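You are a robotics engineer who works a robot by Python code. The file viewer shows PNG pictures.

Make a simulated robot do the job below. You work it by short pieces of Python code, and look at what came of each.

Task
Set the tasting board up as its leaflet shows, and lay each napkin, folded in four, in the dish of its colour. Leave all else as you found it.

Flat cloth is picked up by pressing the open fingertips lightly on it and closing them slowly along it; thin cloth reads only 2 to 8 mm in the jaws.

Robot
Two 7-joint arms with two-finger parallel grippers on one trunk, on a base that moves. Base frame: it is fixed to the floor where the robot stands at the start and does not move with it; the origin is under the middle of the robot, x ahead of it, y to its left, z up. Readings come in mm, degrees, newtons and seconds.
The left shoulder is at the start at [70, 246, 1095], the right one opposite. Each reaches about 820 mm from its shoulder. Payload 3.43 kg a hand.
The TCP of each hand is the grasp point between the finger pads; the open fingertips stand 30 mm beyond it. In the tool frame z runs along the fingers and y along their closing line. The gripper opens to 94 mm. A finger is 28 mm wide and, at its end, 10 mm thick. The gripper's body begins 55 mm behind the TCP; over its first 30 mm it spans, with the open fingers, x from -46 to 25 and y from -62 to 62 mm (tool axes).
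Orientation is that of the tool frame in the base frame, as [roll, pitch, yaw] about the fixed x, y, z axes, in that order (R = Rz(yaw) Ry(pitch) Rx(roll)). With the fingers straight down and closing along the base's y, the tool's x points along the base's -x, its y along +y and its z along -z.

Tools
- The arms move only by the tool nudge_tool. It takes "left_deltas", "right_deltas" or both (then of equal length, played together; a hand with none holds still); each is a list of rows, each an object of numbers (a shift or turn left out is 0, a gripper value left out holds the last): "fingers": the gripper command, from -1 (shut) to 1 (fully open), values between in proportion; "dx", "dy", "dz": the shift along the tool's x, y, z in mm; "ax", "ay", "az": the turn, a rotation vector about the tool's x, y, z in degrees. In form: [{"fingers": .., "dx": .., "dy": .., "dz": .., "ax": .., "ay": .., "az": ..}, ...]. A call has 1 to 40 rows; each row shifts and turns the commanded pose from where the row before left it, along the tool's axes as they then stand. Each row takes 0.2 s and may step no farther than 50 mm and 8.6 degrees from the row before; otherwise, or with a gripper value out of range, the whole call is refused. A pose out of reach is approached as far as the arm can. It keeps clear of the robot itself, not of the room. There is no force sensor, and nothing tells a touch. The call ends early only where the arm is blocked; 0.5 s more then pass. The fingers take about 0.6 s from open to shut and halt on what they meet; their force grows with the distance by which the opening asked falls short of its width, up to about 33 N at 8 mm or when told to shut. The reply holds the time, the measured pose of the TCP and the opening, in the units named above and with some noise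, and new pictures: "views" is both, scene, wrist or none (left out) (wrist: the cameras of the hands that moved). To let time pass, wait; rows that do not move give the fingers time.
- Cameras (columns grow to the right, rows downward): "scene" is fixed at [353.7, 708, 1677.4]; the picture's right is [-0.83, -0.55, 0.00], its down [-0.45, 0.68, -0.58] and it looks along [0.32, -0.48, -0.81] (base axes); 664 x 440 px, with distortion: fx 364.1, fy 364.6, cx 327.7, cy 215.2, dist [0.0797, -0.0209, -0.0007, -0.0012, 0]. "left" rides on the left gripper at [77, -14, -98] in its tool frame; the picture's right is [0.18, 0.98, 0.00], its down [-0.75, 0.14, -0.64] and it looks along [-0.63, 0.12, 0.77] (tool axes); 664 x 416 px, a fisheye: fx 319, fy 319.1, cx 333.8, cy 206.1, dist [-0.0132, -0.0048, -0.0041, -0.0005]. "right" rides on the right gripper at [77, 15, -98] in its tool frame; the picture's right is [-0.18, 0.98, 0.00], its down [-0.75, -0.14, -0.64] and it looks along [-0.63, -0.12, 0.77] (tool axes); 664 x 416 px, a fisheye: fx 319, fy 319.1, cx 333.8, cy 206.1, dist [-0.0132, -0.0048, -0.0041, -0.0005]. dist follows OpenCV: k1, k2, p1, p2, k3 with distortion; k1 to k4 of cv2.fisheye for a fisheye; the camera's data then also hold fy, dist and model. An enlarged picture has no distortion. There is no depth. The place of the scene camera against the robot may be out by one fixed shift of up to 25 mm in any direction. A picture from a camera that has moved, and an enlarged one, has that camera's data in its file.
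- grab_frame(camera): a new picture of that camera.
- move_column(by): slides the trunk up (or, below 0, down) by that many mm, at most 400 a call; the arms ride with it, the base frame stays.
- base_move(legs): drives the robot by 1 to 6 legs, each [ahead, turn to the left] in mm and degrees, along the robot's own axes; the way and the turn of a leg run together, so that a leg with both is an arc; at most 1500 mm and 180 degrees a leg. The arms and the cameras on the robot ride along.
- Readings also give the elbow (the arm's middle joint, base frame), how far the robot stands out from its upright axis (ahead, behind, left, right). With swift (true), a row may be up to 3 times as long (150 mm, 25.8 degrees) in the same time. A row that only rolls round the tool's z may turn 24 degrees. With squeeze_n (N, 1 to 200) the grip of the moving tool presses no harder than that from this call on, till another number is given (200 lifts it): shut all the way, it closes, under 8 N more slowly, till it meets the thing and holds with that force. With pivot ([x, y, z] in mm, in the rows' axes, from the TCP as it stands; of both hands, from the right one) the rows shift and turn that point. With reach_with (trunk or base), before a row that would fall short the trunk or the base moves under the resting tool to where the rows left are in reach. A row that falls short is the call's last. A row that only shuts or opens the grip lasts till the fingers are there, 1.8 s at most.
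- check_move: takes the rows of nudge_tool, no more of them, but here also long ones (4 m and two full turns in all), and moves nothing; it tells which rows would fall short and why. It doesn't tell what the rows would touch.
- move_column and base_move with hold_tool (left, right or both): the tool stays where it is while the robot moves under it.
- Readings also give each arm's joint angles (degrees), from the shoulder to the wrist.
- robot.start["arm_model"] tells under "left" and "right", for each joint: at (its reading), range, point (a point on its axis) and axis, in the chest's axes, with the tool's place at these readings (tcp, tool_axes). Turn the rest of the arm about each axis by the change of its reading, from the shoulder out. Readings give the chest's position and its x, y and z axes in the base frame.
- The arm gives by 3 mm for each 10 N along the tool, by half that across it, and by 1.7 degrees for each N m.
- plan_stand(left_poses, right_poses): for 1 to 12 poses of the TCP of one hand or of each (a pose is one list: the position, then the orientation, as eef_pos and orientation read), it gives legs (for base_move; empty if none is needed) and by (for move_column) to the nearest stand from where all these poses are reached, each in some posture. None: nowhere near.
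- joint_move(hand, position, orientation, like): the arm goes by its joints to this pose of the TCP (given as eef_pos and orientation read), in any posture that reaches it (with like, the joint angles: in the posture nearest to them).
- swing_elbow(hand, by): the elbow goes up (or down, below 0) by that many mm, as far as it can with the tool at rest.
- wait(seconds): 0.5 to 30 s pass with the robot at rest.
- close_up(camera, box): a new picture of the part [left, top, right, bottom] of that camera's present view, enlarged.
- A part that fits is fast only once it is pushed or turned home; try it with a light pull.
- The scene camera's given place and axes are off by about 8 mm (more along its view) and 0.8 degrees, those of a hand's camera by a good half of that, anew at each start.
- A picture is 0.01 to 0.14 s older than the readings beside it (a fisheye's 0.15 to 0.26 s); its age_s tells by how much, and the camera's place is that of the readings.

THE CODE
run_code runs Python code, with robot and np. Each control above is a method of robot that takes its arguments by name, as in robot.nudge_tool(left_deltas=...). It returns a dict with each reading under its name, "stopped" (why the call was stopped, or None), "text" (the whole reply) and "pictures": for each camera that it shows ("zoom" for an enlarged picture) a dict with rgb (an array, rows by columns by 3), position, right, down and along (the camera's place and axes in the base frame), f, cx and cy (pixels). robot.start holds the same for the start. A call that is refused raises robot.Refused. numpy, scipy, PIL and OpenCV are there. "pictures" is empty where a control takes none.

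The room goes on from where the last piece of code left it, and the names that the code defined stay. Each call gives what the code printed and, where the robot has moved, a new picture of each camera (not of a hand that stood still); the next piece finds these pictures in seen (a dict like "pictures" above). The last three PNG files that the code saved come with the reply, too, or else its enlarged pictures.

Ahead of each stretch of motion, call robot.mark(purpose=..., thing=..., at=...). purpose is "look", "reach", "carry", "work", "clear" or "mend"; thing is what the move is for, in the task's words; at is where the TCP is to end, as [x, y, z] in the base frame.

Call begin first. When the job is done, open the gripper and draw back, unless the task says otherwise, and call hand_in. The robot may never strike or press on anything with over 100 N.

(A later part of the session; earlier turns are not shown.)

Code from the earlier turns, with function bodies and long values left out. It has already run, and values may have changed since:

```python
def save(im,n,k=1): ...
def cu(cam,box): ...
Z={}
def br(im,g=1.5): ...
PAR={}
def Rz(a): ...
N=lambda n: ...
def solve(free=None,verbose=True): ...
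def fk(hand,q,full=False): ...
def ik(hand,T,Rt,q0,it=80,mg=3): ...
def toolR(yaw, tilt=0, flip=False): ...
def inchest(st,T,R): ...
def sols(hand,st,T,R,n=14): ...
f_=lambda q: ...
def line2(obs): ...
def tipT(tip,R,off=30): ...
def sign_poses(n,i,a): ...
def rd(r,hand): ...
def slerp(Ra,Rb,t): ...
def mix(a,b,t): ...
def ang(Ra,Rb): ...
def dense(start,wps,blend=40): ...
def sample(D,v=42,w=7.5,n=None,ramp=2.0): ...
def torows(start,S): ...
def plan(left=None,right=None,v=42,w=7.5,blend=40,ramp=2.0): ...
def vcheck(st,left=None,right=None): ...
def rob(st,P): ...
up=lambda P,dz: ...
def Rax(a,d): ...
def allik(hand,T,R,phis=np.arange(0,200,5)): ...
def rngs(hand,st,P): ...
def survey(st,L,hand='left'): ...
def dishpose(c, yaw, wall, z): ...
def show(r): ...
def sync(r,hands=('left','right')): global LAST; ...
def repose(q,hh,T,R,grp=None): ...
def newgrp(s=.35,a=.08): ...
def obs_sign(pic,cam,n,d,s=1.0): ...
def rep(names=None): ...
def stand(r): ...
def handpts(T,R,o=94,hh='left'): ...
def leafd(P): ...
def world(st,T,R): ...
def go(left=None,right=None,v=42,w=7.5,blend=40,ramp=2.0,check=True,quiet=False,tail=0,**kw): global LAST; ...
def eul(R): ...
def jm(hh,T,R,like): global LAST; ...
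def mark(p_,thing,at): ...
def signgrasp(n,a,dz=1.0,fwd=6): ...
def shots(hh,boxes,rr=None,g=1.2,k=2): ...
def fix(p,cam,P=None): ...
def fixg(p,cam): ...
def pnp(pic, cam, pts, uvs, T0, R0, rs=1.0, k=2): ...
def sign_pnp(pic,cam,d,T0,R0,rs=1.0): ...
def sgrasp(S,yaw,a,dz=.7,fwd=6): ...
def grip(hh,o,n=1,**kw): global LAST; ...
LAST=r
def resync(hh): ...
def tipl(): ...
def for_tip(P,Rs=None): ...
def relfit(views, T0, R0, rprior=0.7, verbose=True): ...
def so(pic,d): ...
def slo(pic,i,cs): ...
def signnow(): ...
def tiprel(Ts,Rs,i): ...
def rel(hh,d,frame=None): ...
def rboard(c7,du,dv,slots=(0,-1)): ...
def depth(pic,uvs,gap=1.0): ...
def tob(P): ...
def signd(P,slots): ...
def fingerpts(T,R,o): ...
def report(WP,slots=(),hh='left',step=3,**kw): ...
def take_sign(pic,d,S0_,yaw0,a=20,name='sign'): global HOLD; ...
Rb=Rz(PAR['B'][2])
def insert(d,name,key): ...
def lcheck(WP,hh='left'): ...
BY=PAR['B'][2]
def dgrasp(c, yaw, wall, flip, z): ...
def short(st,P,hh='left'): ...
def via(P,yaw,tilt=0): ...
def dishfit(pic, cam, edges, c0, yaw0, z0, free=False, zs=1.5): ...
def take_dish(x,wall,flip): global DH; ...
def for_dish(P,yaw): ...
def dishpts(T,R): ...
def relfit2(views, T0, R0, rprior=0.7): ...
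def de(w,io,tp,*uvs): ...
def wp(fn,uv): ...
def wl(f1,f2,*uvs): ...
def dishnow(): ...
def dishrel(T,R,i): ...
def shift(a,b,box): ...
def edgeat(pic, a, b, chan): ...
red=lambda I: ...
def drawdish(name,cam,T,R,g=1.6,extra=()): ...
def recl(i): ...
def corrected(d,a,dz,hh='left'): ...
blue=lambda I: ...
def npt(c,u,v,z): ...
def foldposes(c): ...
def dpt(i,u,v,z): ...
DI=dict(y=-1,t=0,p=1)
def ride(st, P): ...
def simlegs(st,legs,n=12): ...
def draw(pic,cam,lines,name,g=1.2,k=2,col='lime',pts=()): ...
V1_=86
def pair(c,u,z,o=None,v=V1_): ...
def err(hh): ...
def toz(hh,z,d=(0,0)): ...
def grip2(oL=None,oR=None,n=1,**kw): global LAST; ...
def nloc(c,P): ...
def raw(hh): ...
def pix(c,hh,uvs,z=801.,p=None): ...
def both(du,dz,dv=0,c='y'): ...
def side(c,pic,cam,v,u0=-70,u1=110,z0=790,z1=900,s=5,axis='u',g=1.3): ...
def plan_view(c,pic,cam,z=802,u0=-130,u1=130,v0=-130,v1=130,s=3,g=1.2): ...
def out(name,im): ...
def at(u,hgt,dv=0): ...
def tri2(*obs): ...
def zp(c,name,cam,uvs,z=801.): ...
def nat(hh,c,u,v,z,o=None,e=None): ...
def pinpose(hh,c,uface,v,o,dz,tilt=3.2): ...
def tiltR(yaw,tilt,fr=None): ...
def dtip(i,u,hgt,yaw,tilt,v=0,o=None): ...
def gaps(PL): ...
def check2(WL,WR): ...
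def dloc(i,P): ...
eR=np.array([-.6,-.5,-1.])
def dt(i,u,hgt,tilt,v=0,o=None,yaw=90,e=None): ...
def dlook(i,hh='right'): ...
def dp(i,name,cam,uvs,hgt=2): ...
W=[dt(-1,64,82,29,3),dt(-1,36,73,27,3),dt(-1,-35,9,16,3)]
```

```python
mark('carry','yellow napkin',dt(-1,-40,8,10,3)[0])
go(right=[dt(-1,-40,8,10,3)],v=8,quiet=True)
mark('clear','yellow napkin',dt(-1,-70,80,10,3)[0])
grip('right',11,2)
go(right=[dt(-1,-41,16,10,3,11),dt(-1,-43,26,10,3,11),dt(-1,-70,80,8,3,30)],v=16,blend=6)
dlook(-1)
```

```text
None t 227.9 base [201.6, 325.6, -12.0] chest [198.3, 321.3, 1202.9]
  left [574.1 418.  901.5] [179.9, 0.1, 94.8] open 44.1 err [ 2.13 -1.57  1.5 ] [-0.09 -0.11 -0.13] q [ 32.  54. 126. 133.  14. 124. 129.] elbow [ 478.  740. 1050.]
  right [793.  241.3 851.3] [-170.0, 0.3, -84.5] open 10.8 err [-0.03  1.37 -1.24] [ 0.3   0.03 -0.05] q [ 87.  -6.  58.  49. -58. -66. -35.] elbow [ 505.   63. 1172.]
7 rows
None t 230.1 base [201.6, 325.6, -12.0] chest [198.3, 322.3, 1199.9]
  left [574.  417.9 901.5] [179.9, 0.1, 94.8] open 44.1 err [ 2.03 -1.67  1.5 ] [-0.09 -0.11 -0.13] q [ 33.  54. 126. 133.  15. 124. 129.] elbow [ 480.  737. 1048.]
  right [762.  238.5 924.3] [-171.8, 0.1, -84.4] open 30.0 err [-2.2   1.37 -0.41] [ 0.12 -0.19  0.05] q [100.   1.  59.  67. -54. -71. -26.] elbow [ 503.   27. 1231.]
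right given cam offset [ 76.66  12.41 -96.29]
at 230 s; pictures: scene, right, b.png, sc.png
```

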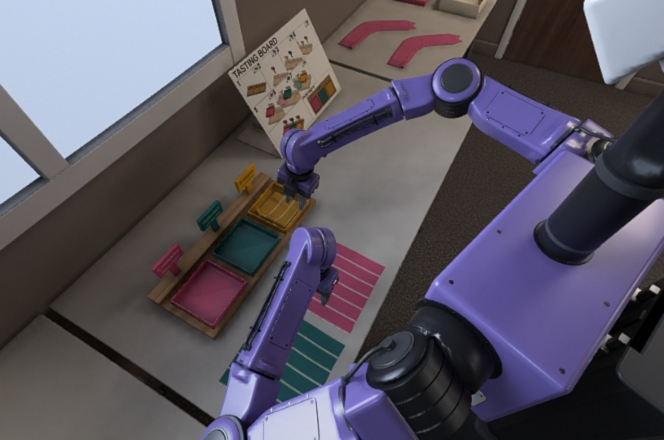

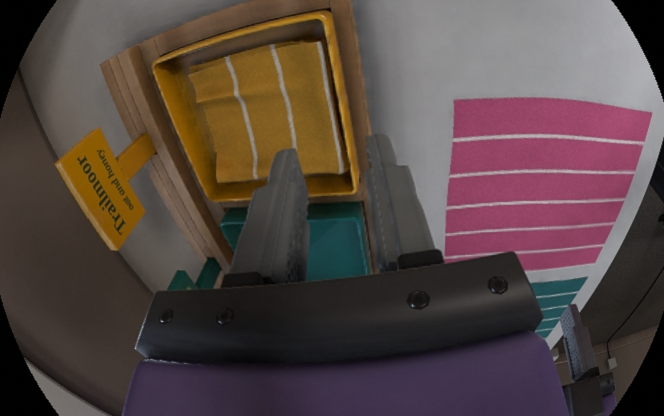

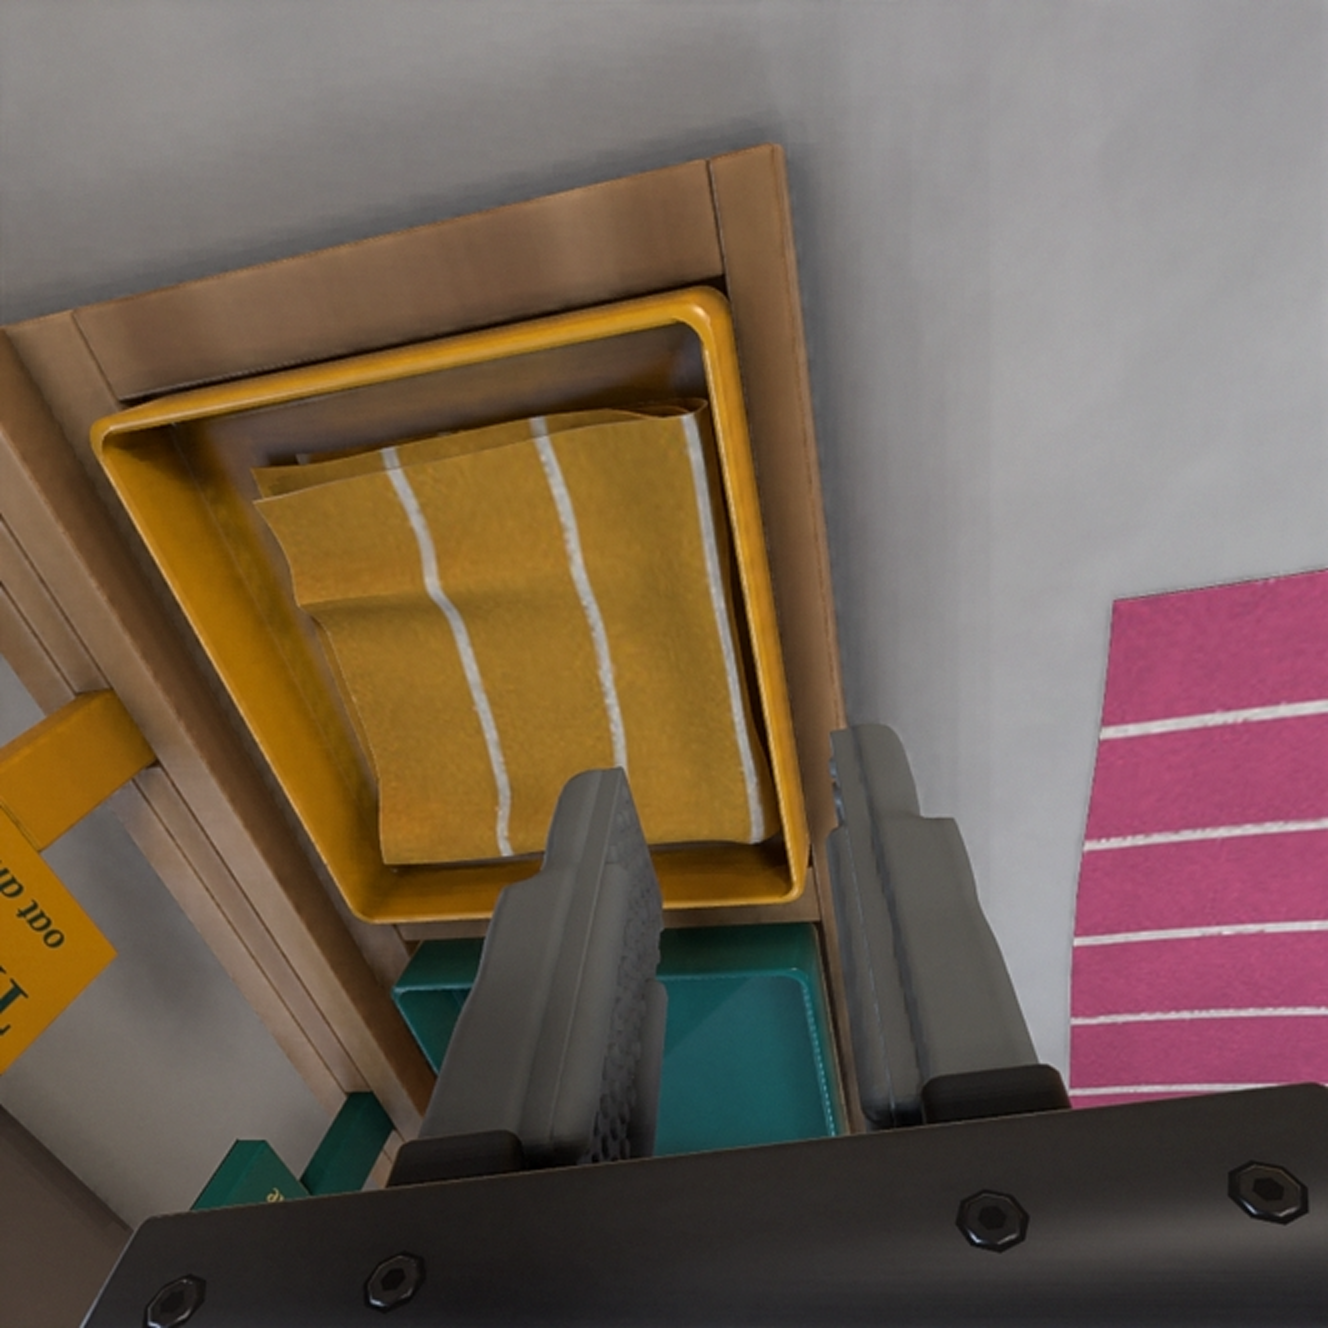

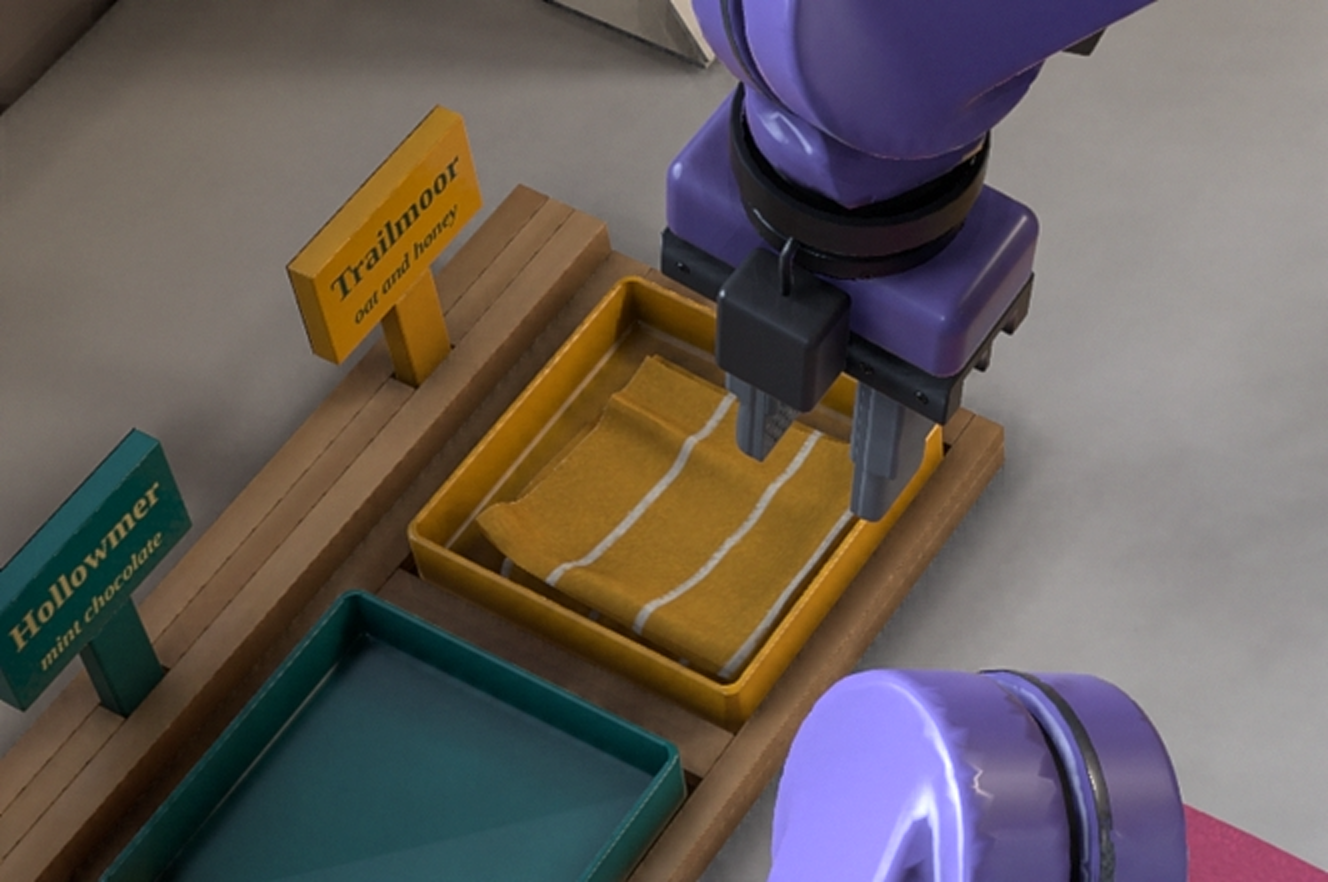

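```python
print(PAR, BY, eR, V1_)
Z['s_all']=cu('scene',[140,155,330,345]); save(br(Z['s_all']['rgb'],1.4),'s_all.png',2)
```

```text
{'scene': array([ 11.95, -22.42,  10.18,  -0.36,  -0.52,  -0.86]), 'left': array([ 6.87,  1.2 , -7.78, -0.28,  0.13, -0.36]), 'right': array([-1.23, -1.91, -2.67,  0.48, -0.1 , -0.05]), 'zt': array([800.07]), 'ntfr': array([669.53, 471.6 ]), 'ntnr': array([461.87, 453.07]), 'ntnl': array([444.47, 659.56]), 'ntfl': array([651.83, 676.82]), 'npfr': array([693.  , 238.79]), 'npnr': array([484.17, 220.71]), 'npnl': array([467.  , 427.61]), 'npfl': array([673.66, 444.48]), 'nyfr': array([715.24,   5.99]), 'nynr': array([507.12, -11.55]), 'nynl': array([489.09, 194.83]), 'nyfl': array([697.76, 211.68]), 'B': array([925.32, 401.51,   5.55]), 'bd': array([151.48,  21.42,  10.69,  32.94,  18.92, 132.22, 102.72, 233.64,  18.65, 180.09]), 'sd': array([79.34, 42.97,  8.75, 19.09, 85.32]), 'Sp': array([ 925.95, -120.39,   -2.48]), 'St': array([ 796.94, -236.35,   23.29]), 'Sy': array([1079.16,  225.74,    5.62]), 'dd': array([126.48,  24.62]), 'Dp': array([ 678.16, -405.35,    7.6 ]), 'Dt': array([745.21, -87.12,   6.84]), 'Dy': array([ 597.49, -204.52,    7.01]), 'g1': array([ 0.08, -0.14,  0.15,  0.11, -0.12, -0.02]), 'g2': array([ 0.14,  0.21,  0.04, -0.13,  0.1 , -0.08]), 'g3': array([-5.58,  3.  ,  0.64, -0.01, -0.28, -0.02]), 'g4': array([-4.19,  0.13,  0.37,  0.19, -0.08,  0.  ]), 'fg': array([13.52, 47.48, 29.88]), 'g5': array([-0.05, -0.02, -0.25, -0.5 ,  0.47,  0.26]), 'g6': array([ 0.01, -0.12, -0.29, -0.07,  0.05,  0.11]), 'Fscene': array([-0.5]), 'Fleft': array([-0.01]), 'Fright': array([-0.13]), 'g7': array([0., 0., 0., 0., 0., 0.]), 'g8': array([0., 0., 0., 0., 0., 0.]), 'g9': array([0., 0., 0., 0., 0., 0.]), 'g10': array([0., 0., 0., 0.,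 0., 0.]), 'g11': array([0., 0., 0., 0., 0., 0.]), 'g12': array([0., 0., 0., 0., 0., 0.]), 'g13': array([0., 0., 0., 0., 0., 0.]), 'g14': array([0., 0., 0., 0., 0., 0.]), 'g15': array([0., 0., 0., 0., 0., 0.]), 'g16': array([0., 0., 0., 0., 0., 0.]), 'g17': array([0., 0., 0., 0., 0., 0.]), 'g18': array([0., 0., 0., 0., 0., 0.]), 'g19': array([0., 0., 0., 0., 0., 0.]), 'g20': array([0., 0., 0., 0., 0., 0.]), 'g21': array([0., 0., 0., 0., 0., 0.]), 'g22': array([0., 0., 0., 0., 0., 0.]), 'g23': array([0., 0., 0., 0., 0., 0.]), 'g24': array([0., 0., 0., 0., 0., 0.]), 'g25': array([0., 0., 0., 0., 0., 0.]), 'g26': array([0., 0., 0., 0., 0., 0.]), 'g27': array([0., 0., 0., 0., 0., 0.]), 'g28': array([0., 0., 0., 0., 0., 0.]), 'g29': array([0., 0., 0., 0., 0., 0.]), 'g30': array([0., 0., 0., 0., 0., 0.]), 'g31': array([0., 0., 0., 0., 0., 0.]), 'g32': array([0., 0., 0., 0., 0., 0.]), 'g33': array([0., 0., 0., 0., 0., 0.]), 'g34': array([0., 0., 0., 0., 0., 0.]), 'g35': array([0., 0., 0., 0., 0., 0.]), 'g36': array([0., 0., 0., 0., 0., 0.]), 'g37': array([0., 0., 0., 0., 0., 0.]), 'g38': array([0., 0., 0., 0., 0., 0.]), 'g39': array([0., 0., 0., 0., 0., 0.]), 'g40': array([0., 0., 0., 0., 0., 0.]), 'g41': array([0., 0., 0., 0., 0., 0.]), 'g42': array([0., 0., 0., 0., 0., 0.]), 'g43': array([0., 0., 0., 0., 0., 0.]), 'g44': array([0., 0., 0., 0., 0., 0.]), 'g45': array([0., 0., 0., 0., 0., 0.]), 'g46': array([0., 0., 0., 0., 0., 0.]), 'g47': array([0., 0., 0., 0., 0., 0.]), 'g48': array([0., 0., 0., 0., 0., 0.]), 'g49': array([0., 0., 0., 0., 0., 0.]), 'g50': array([0., 0., 0., 0., 0., 0.]), 'g51': array([0., 0., 0., 0., 0., 0.]), 'g52': array([0., 0., 0., 0., 0., 0.]), 'g53': array([0., 0., 0., 0., 0., 0.]), 'g54': array([0., 0., 0., 0., 0., 0.]), 'g55': array([0., 0., 0., 0.,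 0., 0.]), 'g56': array([0., 0., 0., 0., 0., 0.]), 'g57': array([0., 0., 0., 0., 0., 0.]), 'g58': array([0., 0., 0., 0., 0., 0.]), 'g59': array([0., 0., 0., 0., 0., 0.]), 'g60': array([0., 0., 0., 0., 0., 0.]), 'g61': array([0., 0., 0., 0., 0., 0.]), 'g62': array([0., 0., 0., 0., 0., 0.]), 'g63': array([0., 0., 0., 0., 0., 0.]), 'g64': array([0., 0., 0., 0., 0., 0.]), 'g65': array([0., 0., 0., 0., 0., 0.]), 'g66': array([0., 0., 0., 0., 0., 0.]), 'g67': array([0., 0., 0., 0., 0., 0.]), 'g68': array([0., 0., 0., 0., 0., 0.]), 'g69': array([0., 0., 0., 0., 0., 0.]), 'g70': array([0., 0., 0., 0., 0., 0.]), 'g71': array([0., 0., 0., 0., 0., 0.]), 'g72': array([0., 0., 0., 0., 0., 0.]), 'g73': array([0., 0., 0., 0., 0., 0.]), 'g74': array([0., 0., 0., 0., 0., 0.]), 'g75': array([0., 0., 0., 0., 0., 0.]), 'g76': array([0., 0., 0., 0., 0., 0.]), 'g77': array([0., 0., 0., 0., 0., 0.]), 'g78': array([0., 0., 0., 0., 0., 0.]), 'g79': array([0., 0., 0., 0., 0., 0.]), 'g80': array([0., 0., 0., 0., 0., 0.]), 'g81': array([0., 0., 0., 0., 0., 0.]), 'g82': array([0., 0., 0., 0., 0., 0.]), 'g83': array([0., 0., 0., 0., 0., 0.]), 'g84': array([0., 0., 0., 0., 0., 0.]), 'g85': array([0., 0., 0., 0., 0., 0.]), 'g86': array([0., 0., 0., 0., 0., 0.]), 'g87': array([0., 0., 0., 0., 0., 0.]), 'g88': array([0., 0., 0., 0., 0., 0.]), 'g89': array([0., 0., 0., 0., 0., 0.]), 'g90': array([0., 0., 0., 0., 0., 0.]), 'g91': array([0., 0., 0., 0., 0., 0.]), 'g92': array([0., 0., 0., 0., 0., 0.]), 'g93': array([0., 0., 0., 0., 0., 0.]), 'g94': array([0., 0., 0., 0., 0., 0.]), 'g95': array([0., 0., 0., 0., 0., 0.]), 'g96': array([0., 0., 0., 0., 0., 0.]), 'g97': array([0., 0., 0., 0., 0., 0.]), 'g98': array([0., 0., 0., 0., 0., 0.]), 'g99': array([0., 0., 0., 0., 0., 0.]), 'g100': array([0., 0., 0., 0.,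 0., 0.]), 'g101': array([0., 0., 0., 0., 0., 0.]), 'g102': array([0., 0., 0., 0., 0., 0.]), 'g103': array([0., 0., 0., 0., 0., 0.]), 'g104': array([0., 0., 0., 0., 0., 0.]), 'g105': array([0., 0., 0., 0., 0., 0.]), 'g106': array([0., 0., 0., 0., 0., 0.]), 'g107': array([0., 0., 0., 0., 0., 0.]), 'g108': array([0., 0., 0., 0., 0., 0.]), 'g109': array([0., 0., 0., 0., 0., 0.]), 'g110': array([0., 0., 0., 0., 0., 0.]), 'g111': array([0., 0., 0., 0., 0., 0.]), 'g112': array([0., 0., 0., 0., 0., 0.]), 'g113': array([0., 0., 0., 0., 0., 0.]), 'g114': array([0., 0., 0., 0., 0., 0.]), 'g115': array([0., 0., 0., 0., 0., 0.]), 'g116': array([0., 0., 0., 0., 0., 0.]), 'g117': array([0., 0., 0., 0., 0., 0.]), 'g118': array([0., 0., 0., 0., 0., 0.])} 5.545471323001257 [-0.6 -0.5 -1. ] 86
at 230 s; pictures: s_all.png
```

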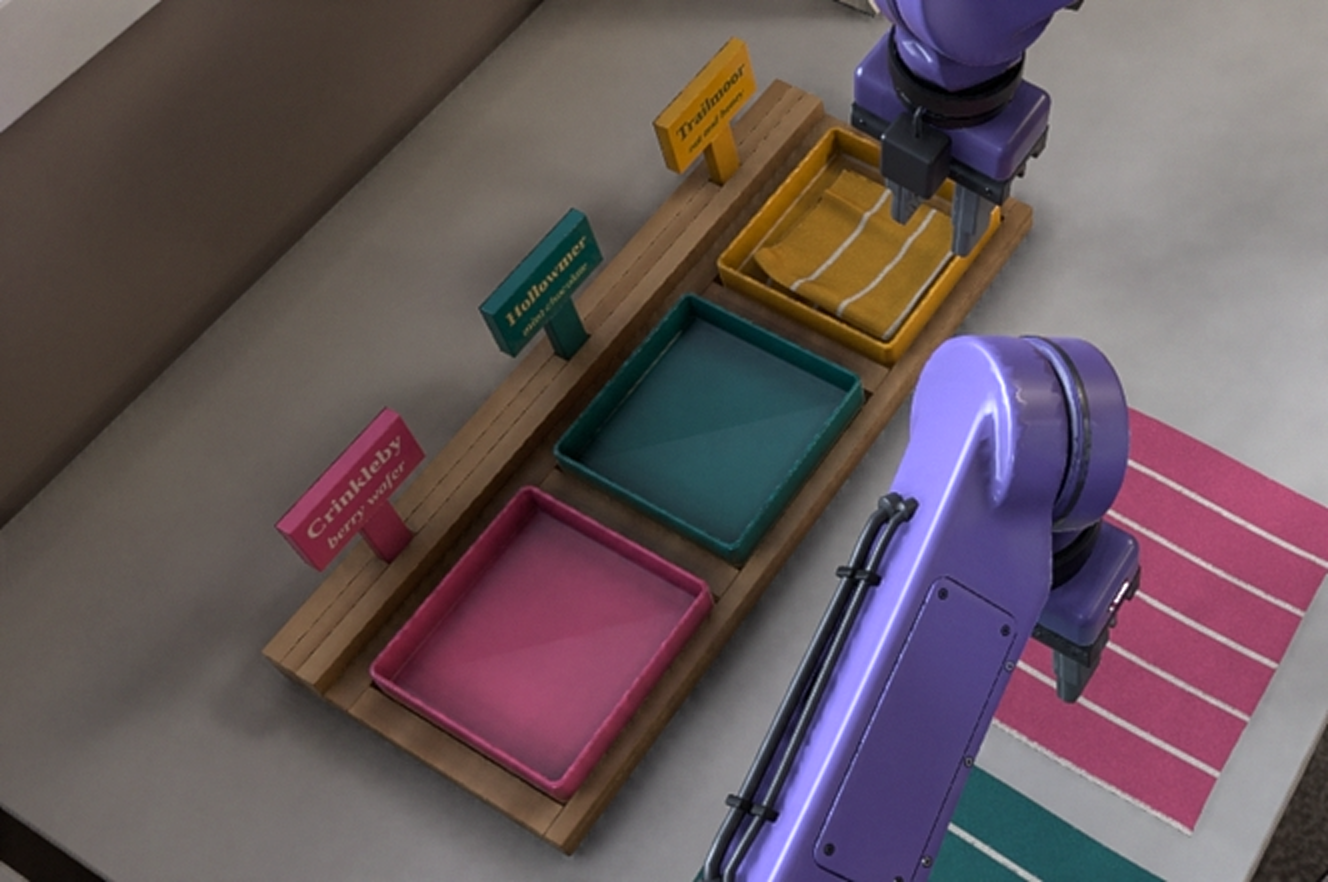

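```python
pts={'y':[(836,128),(719,262),(888,352)],'t':[(688,294),(553,452),(735,555),(864,380)],'p':[(527,486),(369,672),(558,787),(712,593)]}
for c,i in DI.items():
    print(c,dp(i,'s_all','scene',pts[c],21.5).tolist())
def rimlines(i,s=63,hh=21.5): return [dpt(i,a*s,b*s,814+hh) for a,b in[(1,1),(-1,1),(-1,-1),(1,-1),(1,1)]]
draw(Z['s_all'],'scene',[rimlines(i) for i in(-1,0,1)],'o1',g=1.4)
draw(Z['b'],'right',[rimlines(i) for i in(-1,0,1)],'o2',g=1.4)
```

```text
y [[57.3, -64.6, 21.5], [59.6, 60.3, 21.5], [-67.3, 65.1, 21.5]]
t [[61.8, -62.5, 21.5], [62.7, 63.7, 21.5], [-66.2, 65.8, 21.5], [-65.7, -63.1, 21.5]]
p [[61.3, -63.5, 21.5], [61.9, 63.0, 21.5], [-64.2, 62.7, 21.5], [-68.7, -61.2, 21.5]]
at 230 s; pictures: o1.png, o2.png
```

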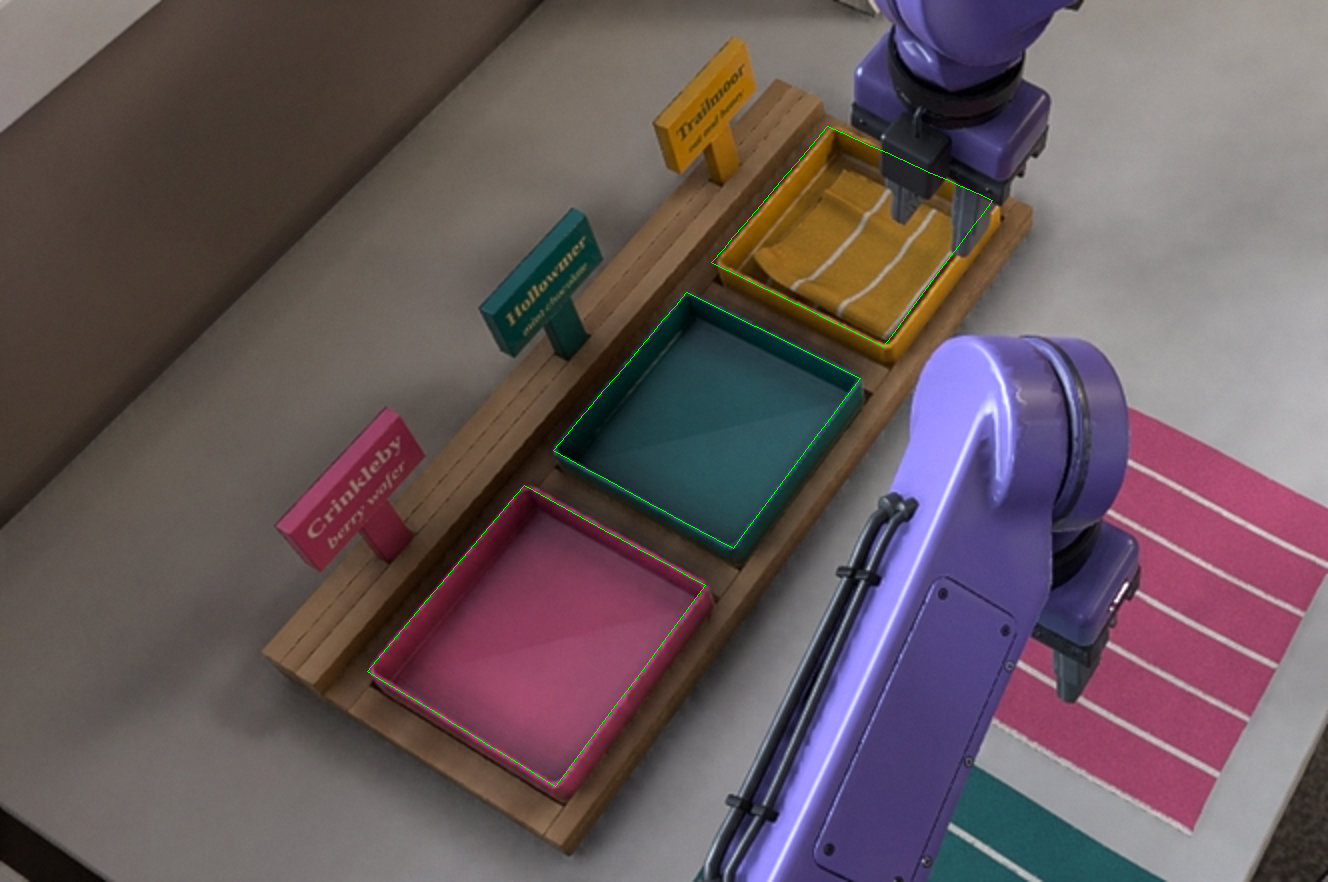

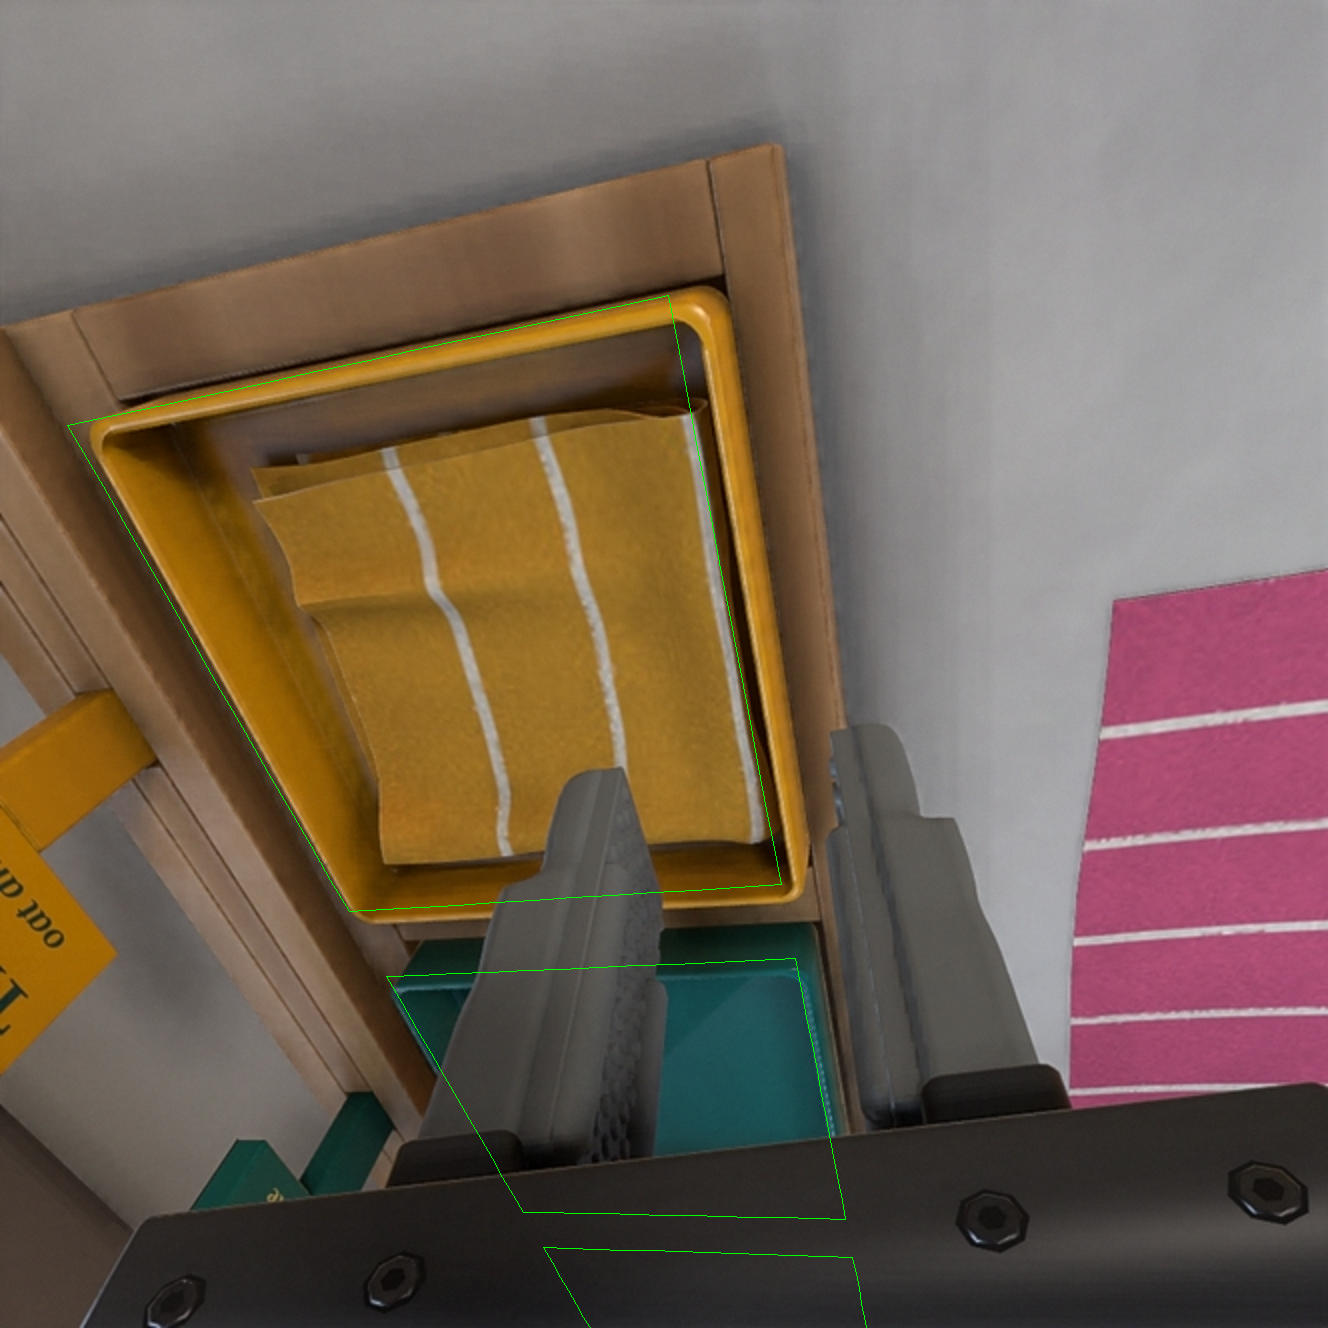

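```python
old=[dpt(i,0,0,814) for i in(-1,0,1)]; Rb_old=Rb.copy()
PAR['B']=PAR['B']+[-2.2,-1.2,-0.55]; BY=PAR['B'][2]; Rb=Rz(BY)
print([(Rb.T@(dpt(i,0,0,814)-old[i+1])).round(1) for i in(-1,0,1)])
eL=np.array([1.5,-1.5,1.5]); 
def pr(c,u,z,o=None,v=86):
    a,b=pair(c,u,z,o,v); return (a[0]-eL,a[1],o),(b[0]-eR,b[1],o)
seq=[pr('p',0,850),pr('p',0,829),pr('p',55,945),pr('p',-65,833)]
print(check2([s[0] for s in seq],[s[1] for s in seq]))
a,b=pr('p',0,850,44); m=pr('p',35,900,44)[1]
PL=plan([a],[m,b]); print(len(PL['left']),gaps(PL))
```

```text
[array([-3.8, -0. ,  0. ]), array([-2.3, -0. ,  0. ]), array([-0.8, -0. ,  0. ])]
every row is in reach
7 81
at 230 s; pictures: scene
```

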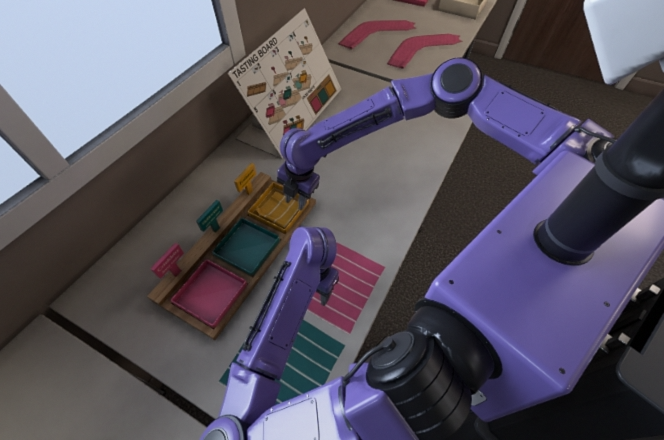

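```python
mark('reach','pink napkin',pr('p',0,829)[0][0])
go([a],[m,b],v=38)
shots('left',{'l':[130,0,530,300]},g=1.3); shots('right',{'r':[130,0,530,300]},g=1.3)
iL=plan_view('p',Z['l'],'left',801,s=2.5); iR=plan_view('p',Z['r'],'right',801,s=2.5)
out('pv',np.hstack([iL,iR]))
for hh in('left','right'): print(nloc('p',rd(LAST,hh)[0]))
```

```text
7 rows
None t 232.2 base [201.6, 325.6, -12.0] chest [198.3, 322.3, 1200.1]
  left [571.4 420.6 850.8] [179.9, 0.1, 94.8] open 44.1 err [ 0.93 -0.47  2.3 ] [-0.09 -0.11 -0.13] q [ 26.  53. 125. 129.  12. 116. 131.] elbow [ 466.  739. 1033.]
  right [587.  248.4 847.1] [-179.9, 0.1, -84.9] open 43.9 err [-0.36 -0.31 -3.9 ] [ 0.11 -0.09  0.17] q [102.   6.  51. 101. -67. -60.  -3.] elbow [ 496.   -1. 1244.]
left given cam offset [ 76.73 -15.65 -96.26]
right given cam offset [ 76.59  14.91 -97.36]
[ -0.48  87.07 850.8 ]
[  0.25 -85.83 847.1 ]
at 232 s; pictures: scene, right, left, l.png, r.png, pv.png
```

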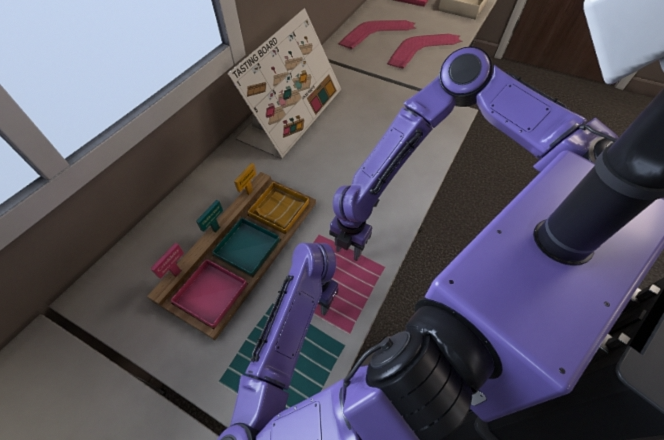

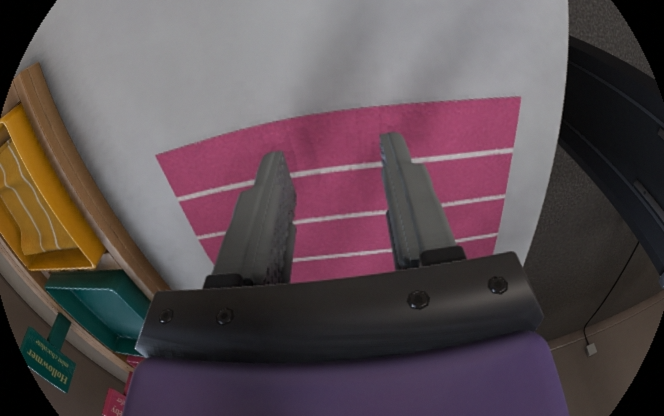

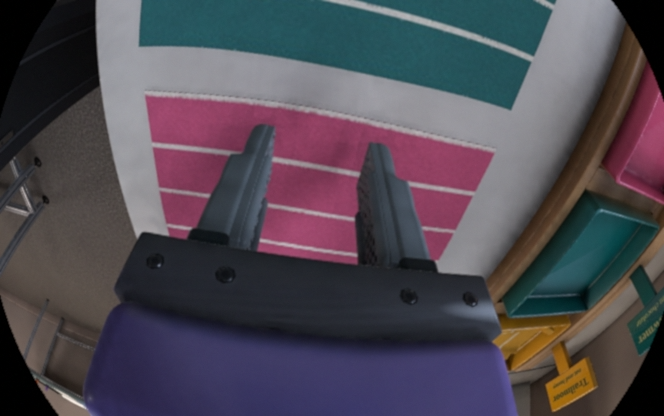

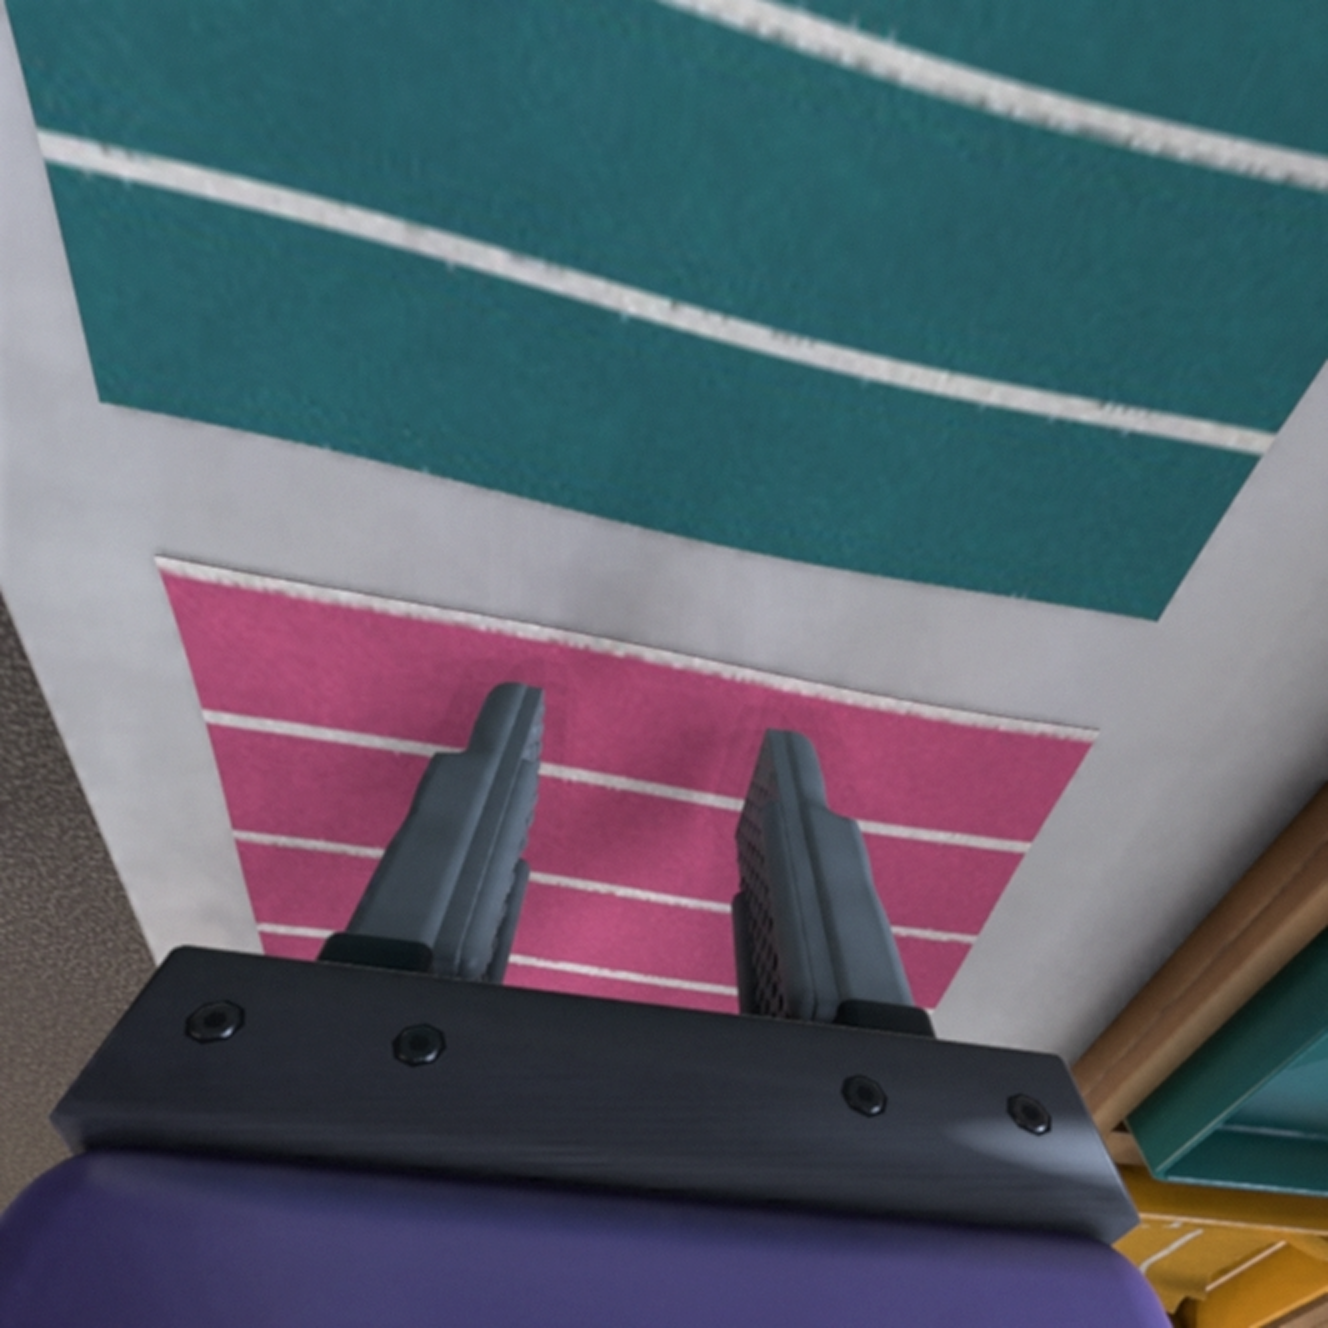

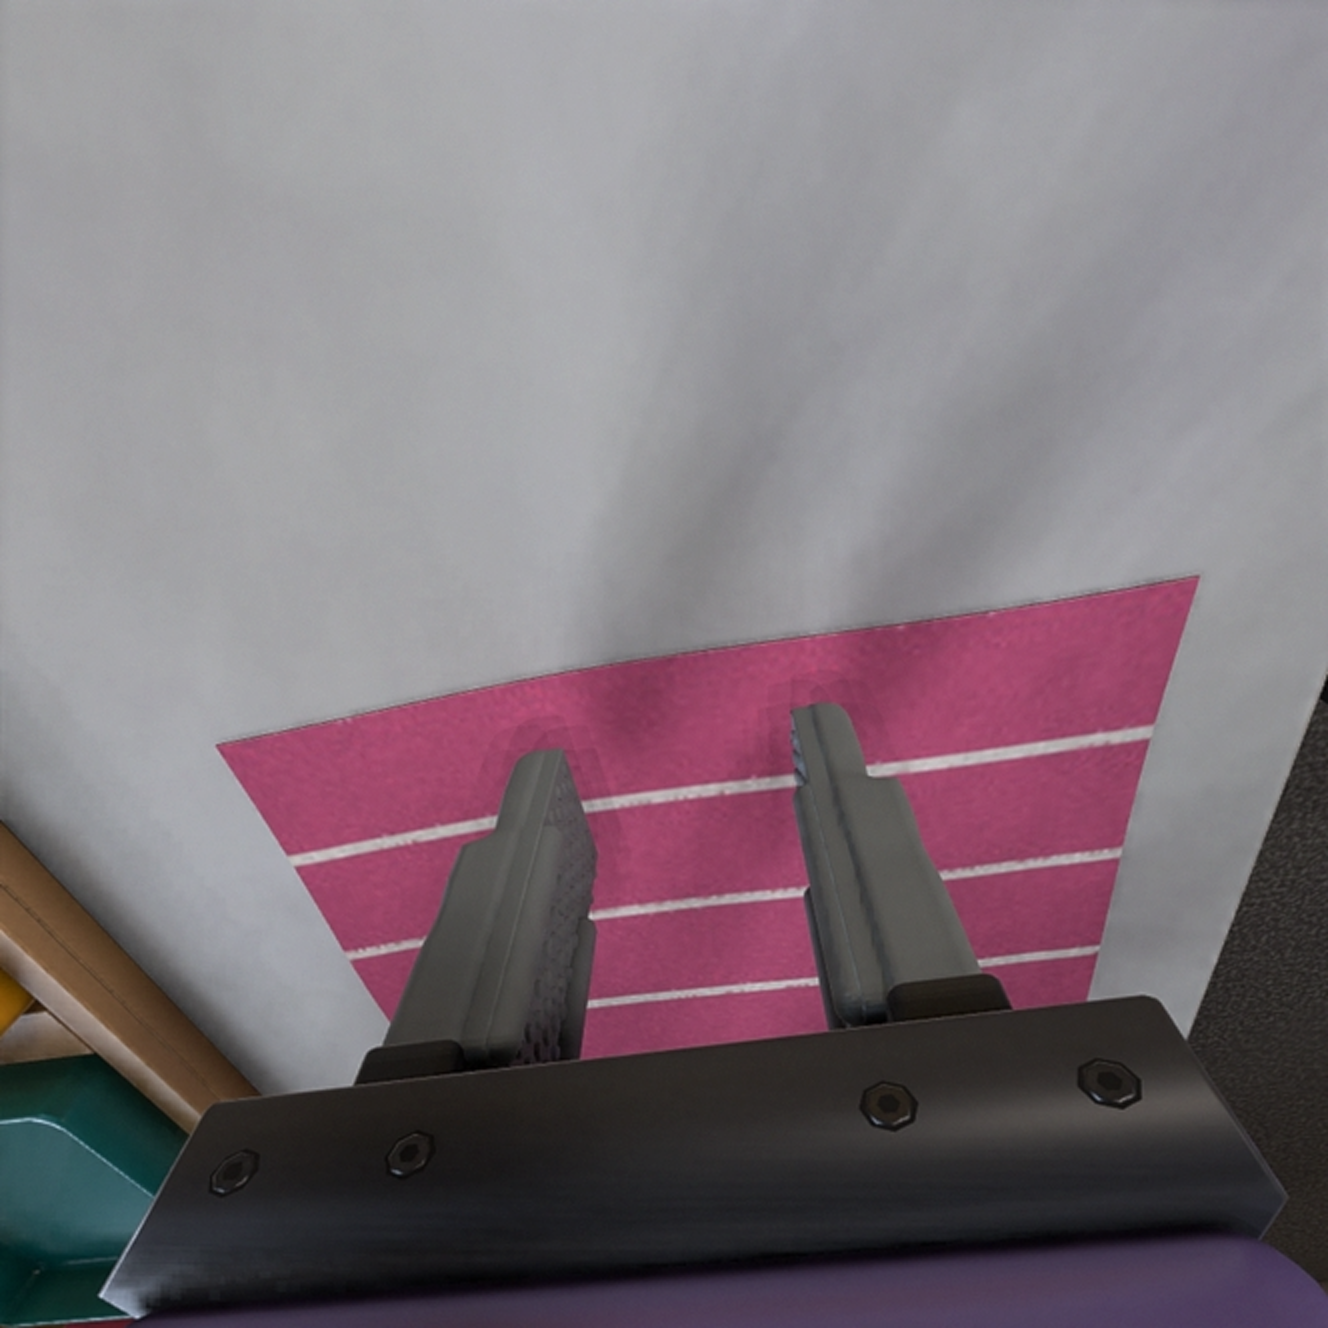

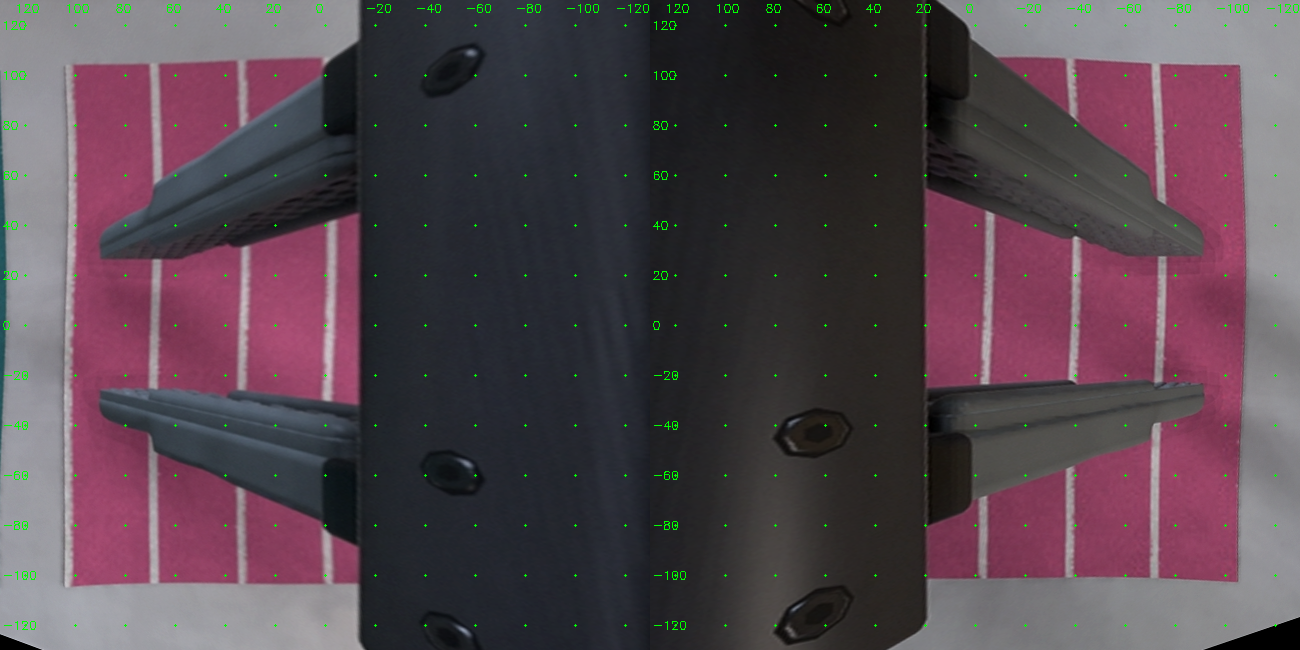

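```python
mark('reach','pink napkin',npt('p',3,86,829))
go([nat('left','p',3,85,828.8)],[nat('right','p',3.5,-87,829.3)],v=10)
for hh in('left','right'): print(nloc('p',rd(LAST,hh)[0]))
```

```text
4 rows
None t 234.0 base [201.6, 325.6, -12.0] chest [197.0, 322.1, 1200.5]
  left [574.7 419.7 832.5] [-180.0, -0.2, 94.8] open 44.1 err [0.58 0.39 6.  ] [ 0.2   0.02 -0.13] q [ 25.  52. 124. 126.  11. 113. 131.] elbow [ 461.  735. 1029.]
  right [589.5 248.7 832.7] [-180.0, 0.2, -84.8] open 43.9 err [-1.2   0.87 -0.5 ] [0.2  0.02 0.27] q [100.   5.  50.  99. -68. -58.  -4.] elbow [ 497.    5. 1232.]
[  2.73  85.89 832.5 ]
[  2.77 -85.75 832.7 ]
at 234 s; pictures: scene, right, left
```

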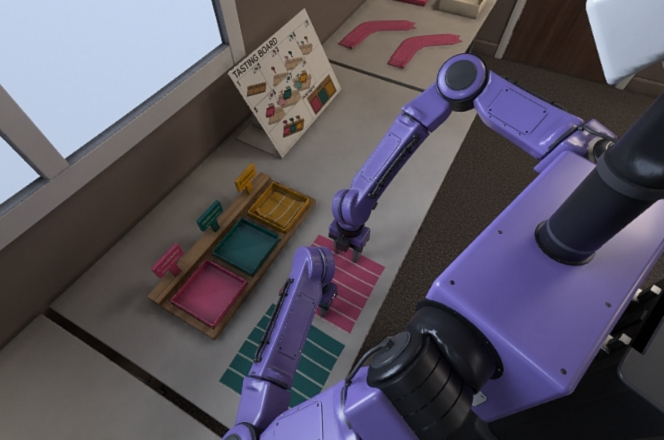

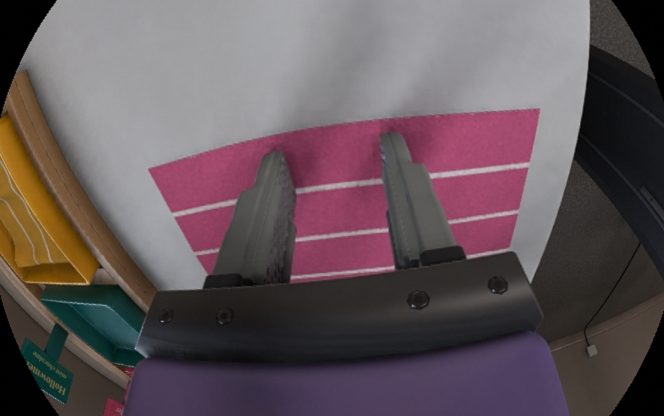

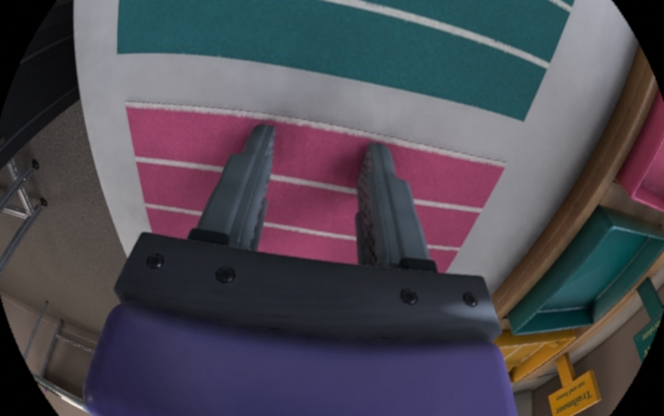

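```python
shots('left',{'l':[220,90,440,210]},g=1.4); shots('right',{'r':[220,90,440,210]},g=1.4)
shots('left',{'l2':[100,60,560,260]},g=1.3); shots('right',{'r2':[100,60,560,260]},g=1.3)
iL=plan_view('p',Z['l2'],'left',801,v0=30,v1=130,s=4); iR=plan_view('p',Z['r2'],'right',801,v0=-130,v1=-30,s=4)
out('pv',np.hstack([iL,iR])); save(br(Z['l']['rgb'],1.4),'l.png',2); save(br(Z['r']['rgb'],1.4),'r.png',2)
```

```text
left given cam offset [ 76.94 -16.05 -95.13]
right given cam offset [ 77.61  14.02 -97.57]
left given cam offset [ 76.94 -16.05 -95.13]
right given cam offset [ 77.61  14.02 -97.57]
at 234 s; pictures: pv.png, l.png, r.png
```

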